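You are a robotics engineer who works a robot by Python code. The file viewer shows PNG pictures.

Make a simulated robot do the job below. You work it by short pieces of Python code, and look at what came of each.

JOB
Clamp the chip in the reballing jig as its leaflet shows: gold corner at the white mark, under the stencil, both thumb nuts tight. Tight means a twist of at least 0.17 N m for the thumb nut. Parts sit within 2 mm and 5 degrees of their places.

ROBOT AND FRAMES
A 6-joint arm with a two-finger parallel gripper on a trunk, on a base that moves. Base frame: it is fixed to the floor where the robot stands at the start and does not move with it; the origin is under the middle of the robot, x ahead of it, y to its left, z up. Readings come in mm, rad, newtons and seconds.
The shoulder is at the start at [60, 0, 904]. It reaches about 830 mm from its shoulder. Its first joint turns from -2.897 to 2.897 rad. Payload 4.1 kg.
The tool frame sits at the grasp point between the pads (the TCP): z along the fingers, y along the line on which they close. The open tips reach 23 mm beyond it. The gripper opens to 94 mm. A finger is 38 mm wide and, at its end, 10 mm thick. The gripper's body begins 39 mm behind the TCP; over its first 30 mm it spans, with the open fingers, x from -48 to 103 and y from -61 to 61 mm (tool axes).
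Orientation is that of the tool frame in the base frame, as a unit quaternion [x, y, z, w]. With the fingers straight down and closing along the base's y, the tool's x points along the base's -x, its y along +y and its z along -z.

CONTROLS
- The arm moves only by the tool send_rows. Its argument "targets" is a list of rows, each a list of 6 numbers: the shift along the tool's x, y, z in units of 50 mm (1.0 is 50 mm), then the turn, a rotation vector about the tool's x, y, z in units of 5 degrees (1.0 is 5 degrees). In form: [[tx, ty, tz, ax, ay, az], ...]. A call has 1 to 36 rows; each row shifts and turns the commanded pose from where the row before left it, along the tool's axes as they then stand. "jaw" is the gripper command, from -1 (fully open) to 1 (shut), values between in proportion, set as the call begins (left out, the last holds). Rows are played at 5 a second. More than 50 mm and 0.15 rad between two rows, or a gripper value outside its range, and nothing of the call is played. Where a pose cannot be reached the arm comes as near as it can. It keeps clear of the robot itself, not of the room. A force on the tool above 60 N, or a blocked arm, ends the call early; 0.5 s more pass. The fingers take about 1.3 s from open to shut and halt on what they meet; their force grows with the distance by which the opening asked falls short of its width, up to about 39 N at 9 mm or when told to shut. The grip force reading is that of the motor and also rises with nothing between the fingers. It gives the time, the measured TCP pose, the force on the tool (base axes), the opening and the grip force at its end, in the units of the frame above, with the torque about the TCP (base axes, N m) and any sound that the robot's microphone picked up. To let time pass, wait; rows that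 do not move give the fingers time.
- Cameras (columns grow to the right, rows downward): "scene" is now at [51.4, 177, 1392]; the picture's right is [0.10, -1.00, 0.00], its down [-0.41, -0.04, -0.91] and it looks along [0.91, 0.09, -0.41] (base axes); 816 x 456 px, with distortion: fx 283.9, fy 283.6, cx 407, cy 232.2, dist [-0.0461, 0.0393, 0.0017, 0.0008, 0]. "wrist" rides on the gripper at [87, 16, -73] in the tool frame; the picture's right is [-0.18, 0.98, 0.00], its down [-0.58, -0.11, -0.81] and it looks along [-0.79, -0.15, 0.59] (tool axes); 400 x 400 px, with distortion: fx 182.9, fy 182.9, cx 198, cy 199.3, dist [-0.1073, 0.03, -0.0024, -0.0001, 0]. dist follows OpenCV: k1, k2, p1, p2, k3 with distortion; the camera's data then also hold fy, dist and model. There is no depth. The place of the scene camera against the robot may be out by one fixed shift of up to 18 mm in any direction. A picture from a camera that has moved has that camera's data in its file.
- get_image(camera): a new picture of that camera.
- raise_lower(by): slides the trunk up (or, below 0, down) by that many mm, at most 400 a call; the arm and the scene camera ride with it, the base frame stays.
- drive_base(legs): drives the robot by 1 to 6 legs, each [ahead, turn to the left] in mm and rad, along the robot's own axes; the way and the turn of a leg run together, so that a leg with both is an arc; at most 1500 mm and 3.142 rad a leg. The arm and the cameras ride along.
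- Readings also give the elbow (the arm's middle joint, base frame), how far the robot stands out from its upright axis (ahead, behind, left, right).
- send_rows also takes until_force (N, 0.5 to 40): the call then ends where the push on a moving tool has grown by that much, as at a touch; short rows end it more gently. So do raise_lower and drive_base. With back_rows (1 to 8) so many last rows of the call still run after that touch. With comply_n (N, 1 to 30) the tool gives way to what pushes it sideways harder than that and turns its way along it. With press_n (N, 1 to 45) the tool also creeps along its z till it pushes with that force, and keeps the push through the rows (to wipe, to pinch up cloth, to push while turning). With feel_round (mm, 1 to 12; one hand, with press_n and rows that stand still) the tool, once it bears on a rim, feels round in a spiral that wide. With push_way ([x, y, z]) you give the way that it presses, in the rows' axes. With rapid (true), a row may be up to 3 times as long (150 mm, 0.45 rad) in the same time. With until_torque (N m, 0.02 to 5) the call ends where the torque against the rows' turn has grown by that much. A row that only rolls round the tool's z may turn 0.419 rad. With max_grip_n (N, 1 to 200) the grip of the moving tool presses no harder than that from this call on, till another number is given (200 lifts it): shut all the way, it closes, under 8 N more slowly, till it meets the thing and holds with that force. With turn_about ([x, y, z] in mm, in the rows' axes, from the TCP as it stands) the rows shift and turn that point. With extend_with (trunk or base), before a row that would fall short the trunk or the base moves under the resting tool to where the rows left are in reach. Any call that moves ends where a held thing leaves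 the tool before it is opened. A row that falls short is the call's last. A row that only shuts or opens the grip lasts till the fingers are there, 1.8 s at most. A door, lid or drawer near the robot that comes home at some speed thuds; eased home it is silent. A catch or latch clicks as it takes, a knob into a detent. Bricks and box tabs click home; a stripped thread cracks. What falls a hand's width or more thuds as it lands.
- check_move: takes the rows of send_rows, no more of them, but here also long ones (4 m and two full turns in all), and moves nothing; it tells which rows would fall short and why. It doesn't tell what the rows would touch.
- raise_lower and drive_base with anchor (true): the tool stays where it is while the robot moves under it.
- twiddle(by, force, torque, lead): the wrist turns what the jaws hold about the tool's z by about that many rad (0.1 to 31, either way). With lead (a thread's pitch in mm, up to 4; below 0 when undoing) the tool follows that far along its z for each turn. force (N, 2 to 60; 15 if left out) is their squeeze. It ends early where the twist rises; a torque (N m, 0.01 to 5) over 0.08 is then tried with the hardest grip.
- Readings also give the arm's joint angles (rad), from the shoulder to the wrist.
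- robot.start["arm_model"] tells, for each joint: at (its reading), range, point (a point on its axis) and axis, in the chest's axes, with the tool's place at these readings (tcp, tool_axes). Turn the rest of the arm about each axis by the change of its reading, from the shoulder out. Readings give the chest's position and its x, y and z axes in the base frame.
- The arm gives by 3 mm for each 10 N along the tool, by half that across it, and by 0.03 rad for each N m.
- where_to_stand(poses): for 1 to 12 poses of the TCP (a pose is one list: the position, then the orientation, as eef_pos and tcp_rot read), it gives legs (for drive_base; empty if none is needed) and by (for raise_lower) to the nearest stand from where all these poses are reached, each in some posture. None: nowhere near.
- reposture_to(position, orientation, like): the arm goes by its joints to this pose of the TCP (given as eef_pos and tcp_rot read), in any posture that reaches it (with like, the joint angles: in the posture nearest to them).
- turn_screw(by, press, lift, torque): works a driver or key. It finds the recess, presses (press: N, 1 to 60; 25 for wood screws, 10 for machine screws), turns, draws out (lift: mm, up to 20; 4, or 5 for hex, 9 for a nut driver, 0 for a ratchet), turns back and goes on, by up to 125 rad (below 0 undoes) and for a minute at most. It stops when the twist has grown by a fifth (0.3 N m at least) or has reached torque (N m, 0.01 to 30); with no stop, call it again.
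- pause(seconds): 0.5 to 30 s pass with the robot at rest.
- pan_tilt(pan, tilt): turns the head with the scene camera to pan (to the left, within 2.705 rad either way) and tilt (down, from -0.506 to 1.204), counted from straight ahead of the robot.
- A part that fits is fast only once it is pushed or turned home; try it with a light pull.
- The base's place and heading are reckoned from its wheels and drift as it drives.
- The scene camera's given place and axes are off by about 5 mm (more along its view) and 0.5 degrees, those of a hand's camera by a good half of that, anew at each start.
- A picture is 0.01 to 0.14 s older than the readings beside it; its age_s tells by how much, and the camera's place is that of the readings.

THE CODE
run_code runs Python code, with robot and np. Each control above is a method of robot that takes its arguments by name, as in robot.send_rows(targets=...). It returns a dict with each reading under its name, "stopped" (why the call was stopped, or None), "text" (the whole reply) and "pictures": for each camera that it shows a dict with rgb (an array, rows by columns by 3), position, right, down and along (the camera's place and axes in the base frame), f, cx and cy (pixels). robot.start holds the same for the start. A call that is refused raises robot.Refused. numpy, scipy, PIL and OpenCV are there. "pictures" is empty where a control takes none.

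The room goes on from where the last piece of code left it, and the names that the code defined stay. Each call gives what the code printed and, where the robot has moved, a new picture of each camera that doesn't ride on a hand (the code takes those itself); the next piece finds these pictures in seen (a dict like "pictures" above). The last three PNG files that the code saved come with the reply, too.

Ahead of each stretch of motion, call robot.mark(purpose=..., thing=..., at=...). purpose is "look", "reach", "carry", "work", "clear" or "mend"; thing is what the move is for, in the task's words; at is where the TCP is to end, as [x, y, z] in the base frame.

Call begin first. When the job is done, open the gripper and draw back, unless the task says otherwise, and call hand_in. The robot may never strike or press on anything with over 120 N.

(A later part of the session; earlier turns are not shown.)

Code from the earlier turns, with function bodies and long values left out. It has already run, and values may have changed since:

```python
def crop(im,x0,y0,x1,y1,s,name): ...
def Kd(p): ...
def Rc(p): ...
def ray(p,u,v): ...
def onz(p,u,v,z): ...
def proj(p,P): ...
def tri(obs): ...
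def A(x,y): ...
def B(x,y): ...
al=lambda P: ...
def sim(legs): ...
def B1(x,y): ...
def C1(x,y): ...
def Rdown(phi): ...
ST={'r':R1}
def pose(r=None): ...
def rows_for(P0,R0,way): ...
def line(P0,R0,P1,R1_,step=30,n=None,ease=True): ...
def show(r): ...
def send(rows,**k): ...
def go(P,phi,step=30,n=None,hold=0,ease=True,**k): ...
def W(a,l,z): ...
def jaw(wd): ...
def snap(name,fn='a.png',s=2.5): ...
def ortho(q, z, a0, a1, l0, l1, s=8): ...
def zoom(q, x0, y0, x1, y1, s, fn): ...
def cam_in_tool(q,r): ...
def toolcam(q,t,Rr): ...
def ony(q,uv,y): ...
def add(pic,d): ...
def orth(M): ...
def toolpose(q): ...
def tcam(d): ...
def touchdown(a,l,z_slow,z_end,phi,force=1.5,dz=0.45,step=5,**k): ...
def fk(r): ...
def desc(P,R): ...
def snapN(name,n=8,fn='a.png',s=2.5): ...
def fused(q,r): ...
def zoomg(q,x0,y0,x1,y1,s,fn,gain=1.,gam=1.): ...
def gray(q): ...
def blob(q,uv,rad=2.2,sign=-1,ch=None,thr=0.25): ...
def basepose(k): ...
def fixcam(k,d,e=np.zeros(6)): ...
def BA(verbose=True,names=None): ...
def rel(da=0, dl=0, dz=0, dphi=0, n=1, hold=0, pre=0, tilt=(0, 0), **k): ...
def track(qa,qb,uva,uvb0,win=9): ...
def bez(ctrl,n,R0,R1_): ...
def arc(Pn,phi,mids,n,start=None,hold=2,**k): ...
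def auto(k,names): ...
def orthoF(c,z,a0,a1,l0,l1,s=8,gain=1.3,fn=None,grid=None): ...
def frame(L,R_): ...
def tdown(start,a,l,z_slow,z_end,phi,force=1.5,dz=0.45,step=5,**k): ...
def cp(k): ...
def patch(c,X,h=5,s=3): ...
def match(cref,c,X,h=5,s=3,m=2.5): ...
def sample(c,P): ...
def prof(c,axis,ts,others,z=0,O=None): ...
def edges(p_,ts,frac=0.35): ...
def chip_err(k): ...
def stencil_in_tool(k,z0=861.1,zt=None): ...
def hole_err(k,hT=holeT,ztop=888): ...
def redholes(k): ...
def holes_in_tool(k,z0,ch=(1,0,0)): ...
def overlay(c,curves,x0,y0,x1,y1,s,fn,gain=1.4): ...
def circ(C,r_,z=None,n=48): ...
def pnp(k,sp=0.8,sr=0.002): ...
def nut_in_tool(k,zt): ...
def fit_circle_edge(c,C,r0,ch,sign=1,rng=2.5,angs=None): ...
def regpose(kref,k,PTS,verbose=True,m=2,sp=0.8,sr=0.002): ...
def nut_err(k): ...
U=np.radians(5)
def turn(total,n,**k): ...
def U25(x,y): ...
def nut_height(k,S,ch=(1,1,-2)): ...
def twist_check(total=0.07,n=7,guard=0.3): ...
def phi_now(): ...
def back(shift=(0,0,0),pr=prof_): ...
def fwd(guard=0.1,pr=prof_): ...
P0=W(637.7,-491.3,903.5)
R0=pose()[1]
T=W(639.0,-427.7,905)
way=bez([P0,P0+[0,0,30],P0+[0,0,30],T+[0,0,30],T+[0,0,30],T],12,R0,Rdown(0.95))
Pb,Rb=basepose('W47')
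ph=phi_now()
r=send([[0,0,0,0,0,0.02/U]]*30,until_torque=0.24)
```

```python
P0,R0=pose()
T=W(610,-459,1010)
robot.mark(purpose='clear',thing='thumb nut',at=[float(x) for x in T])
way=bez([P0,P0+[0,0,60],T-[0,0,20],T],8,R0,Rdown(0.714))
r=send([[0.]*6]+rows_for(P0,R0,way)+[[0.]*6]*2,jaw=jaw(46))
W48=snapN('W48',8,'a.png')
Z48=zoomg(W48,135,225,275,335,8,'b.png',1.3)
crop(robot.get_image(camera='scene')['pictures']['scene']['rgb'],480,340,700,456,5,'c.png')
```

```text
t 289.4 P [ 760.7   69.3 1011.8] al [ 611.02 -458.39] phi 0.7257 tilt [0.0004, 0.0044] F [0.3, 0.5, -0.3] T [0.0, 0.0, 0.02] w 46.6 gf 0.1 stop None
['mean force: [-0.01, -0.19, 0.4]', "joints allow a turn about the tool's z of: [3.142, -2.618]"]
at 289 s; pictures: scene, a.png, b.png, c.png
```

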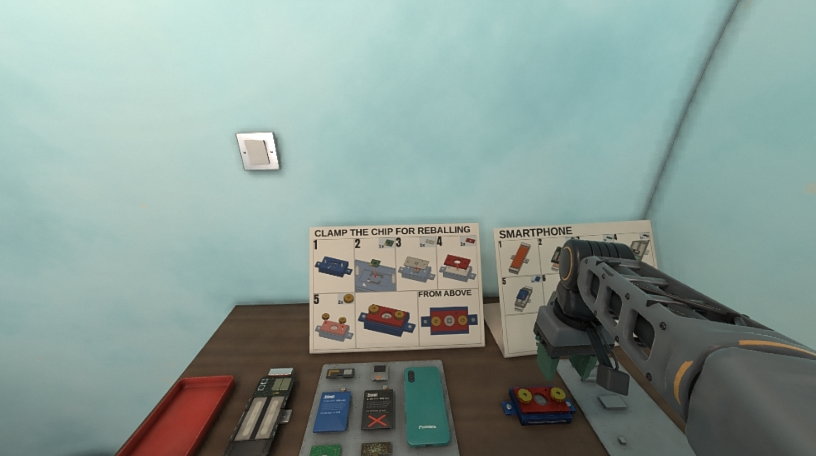

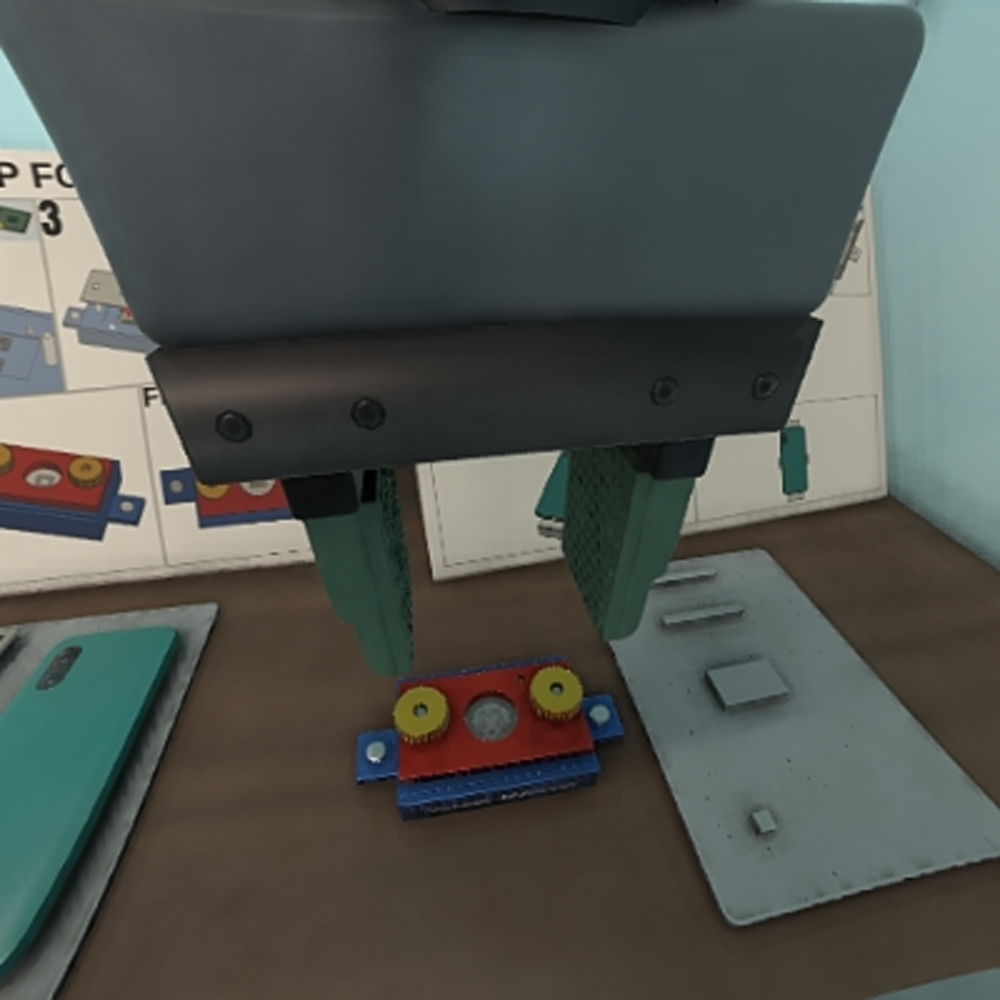

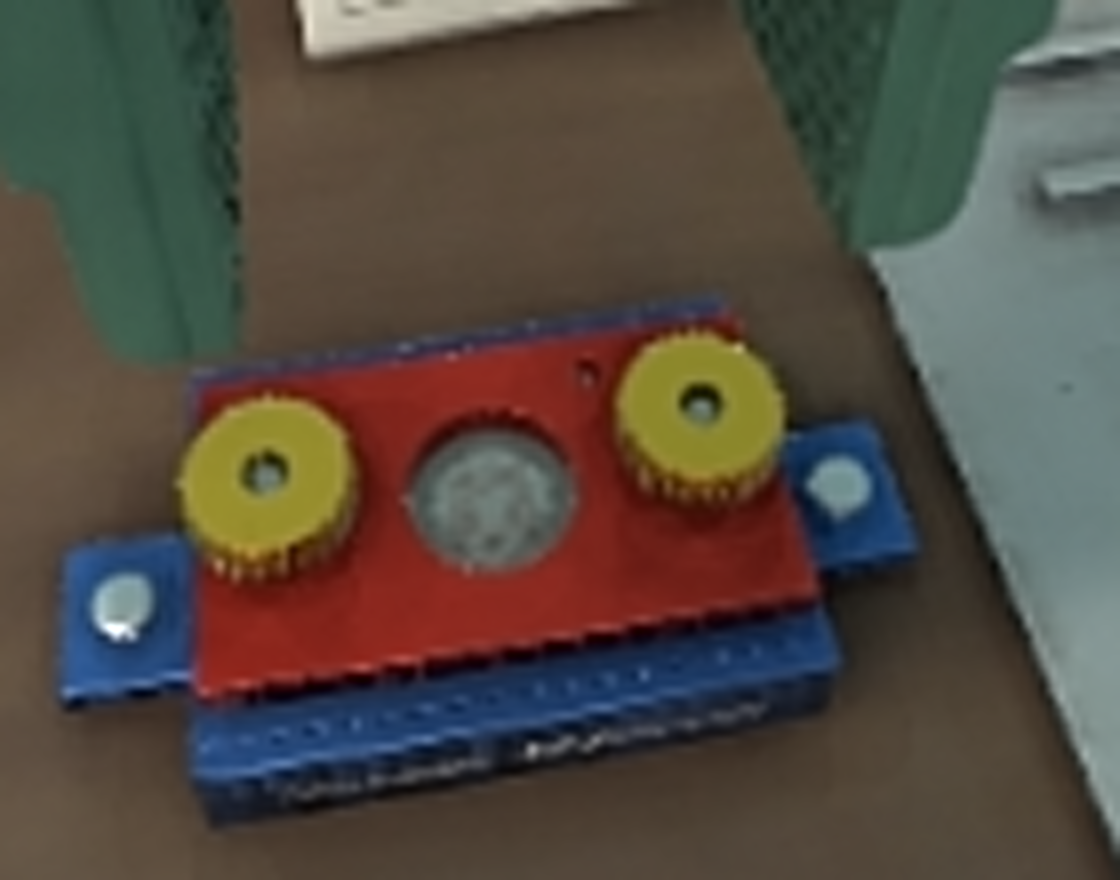

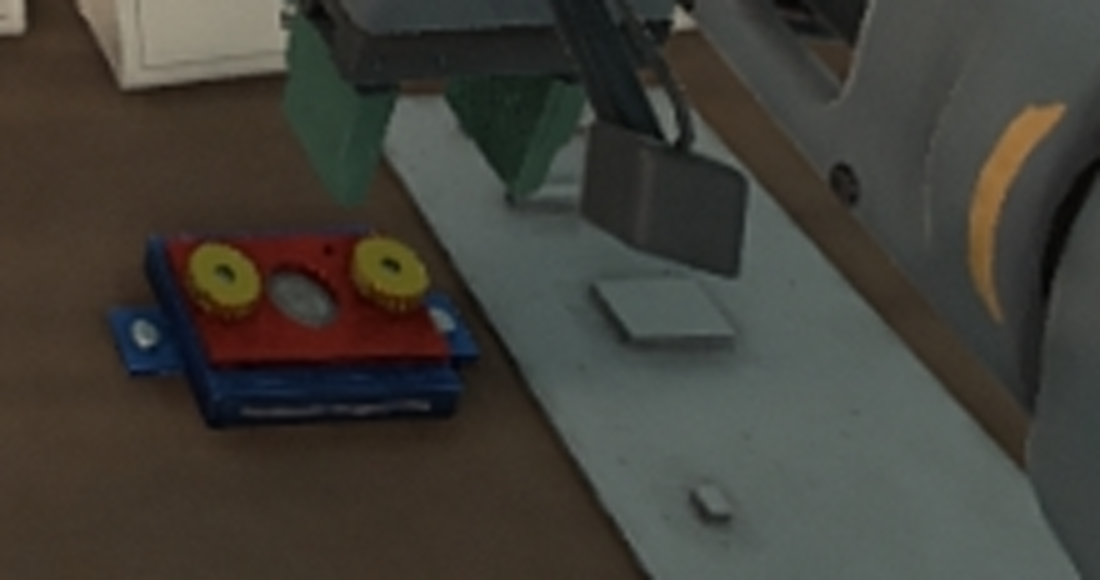

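Request:
hand_in()

```text
Handed in.
```

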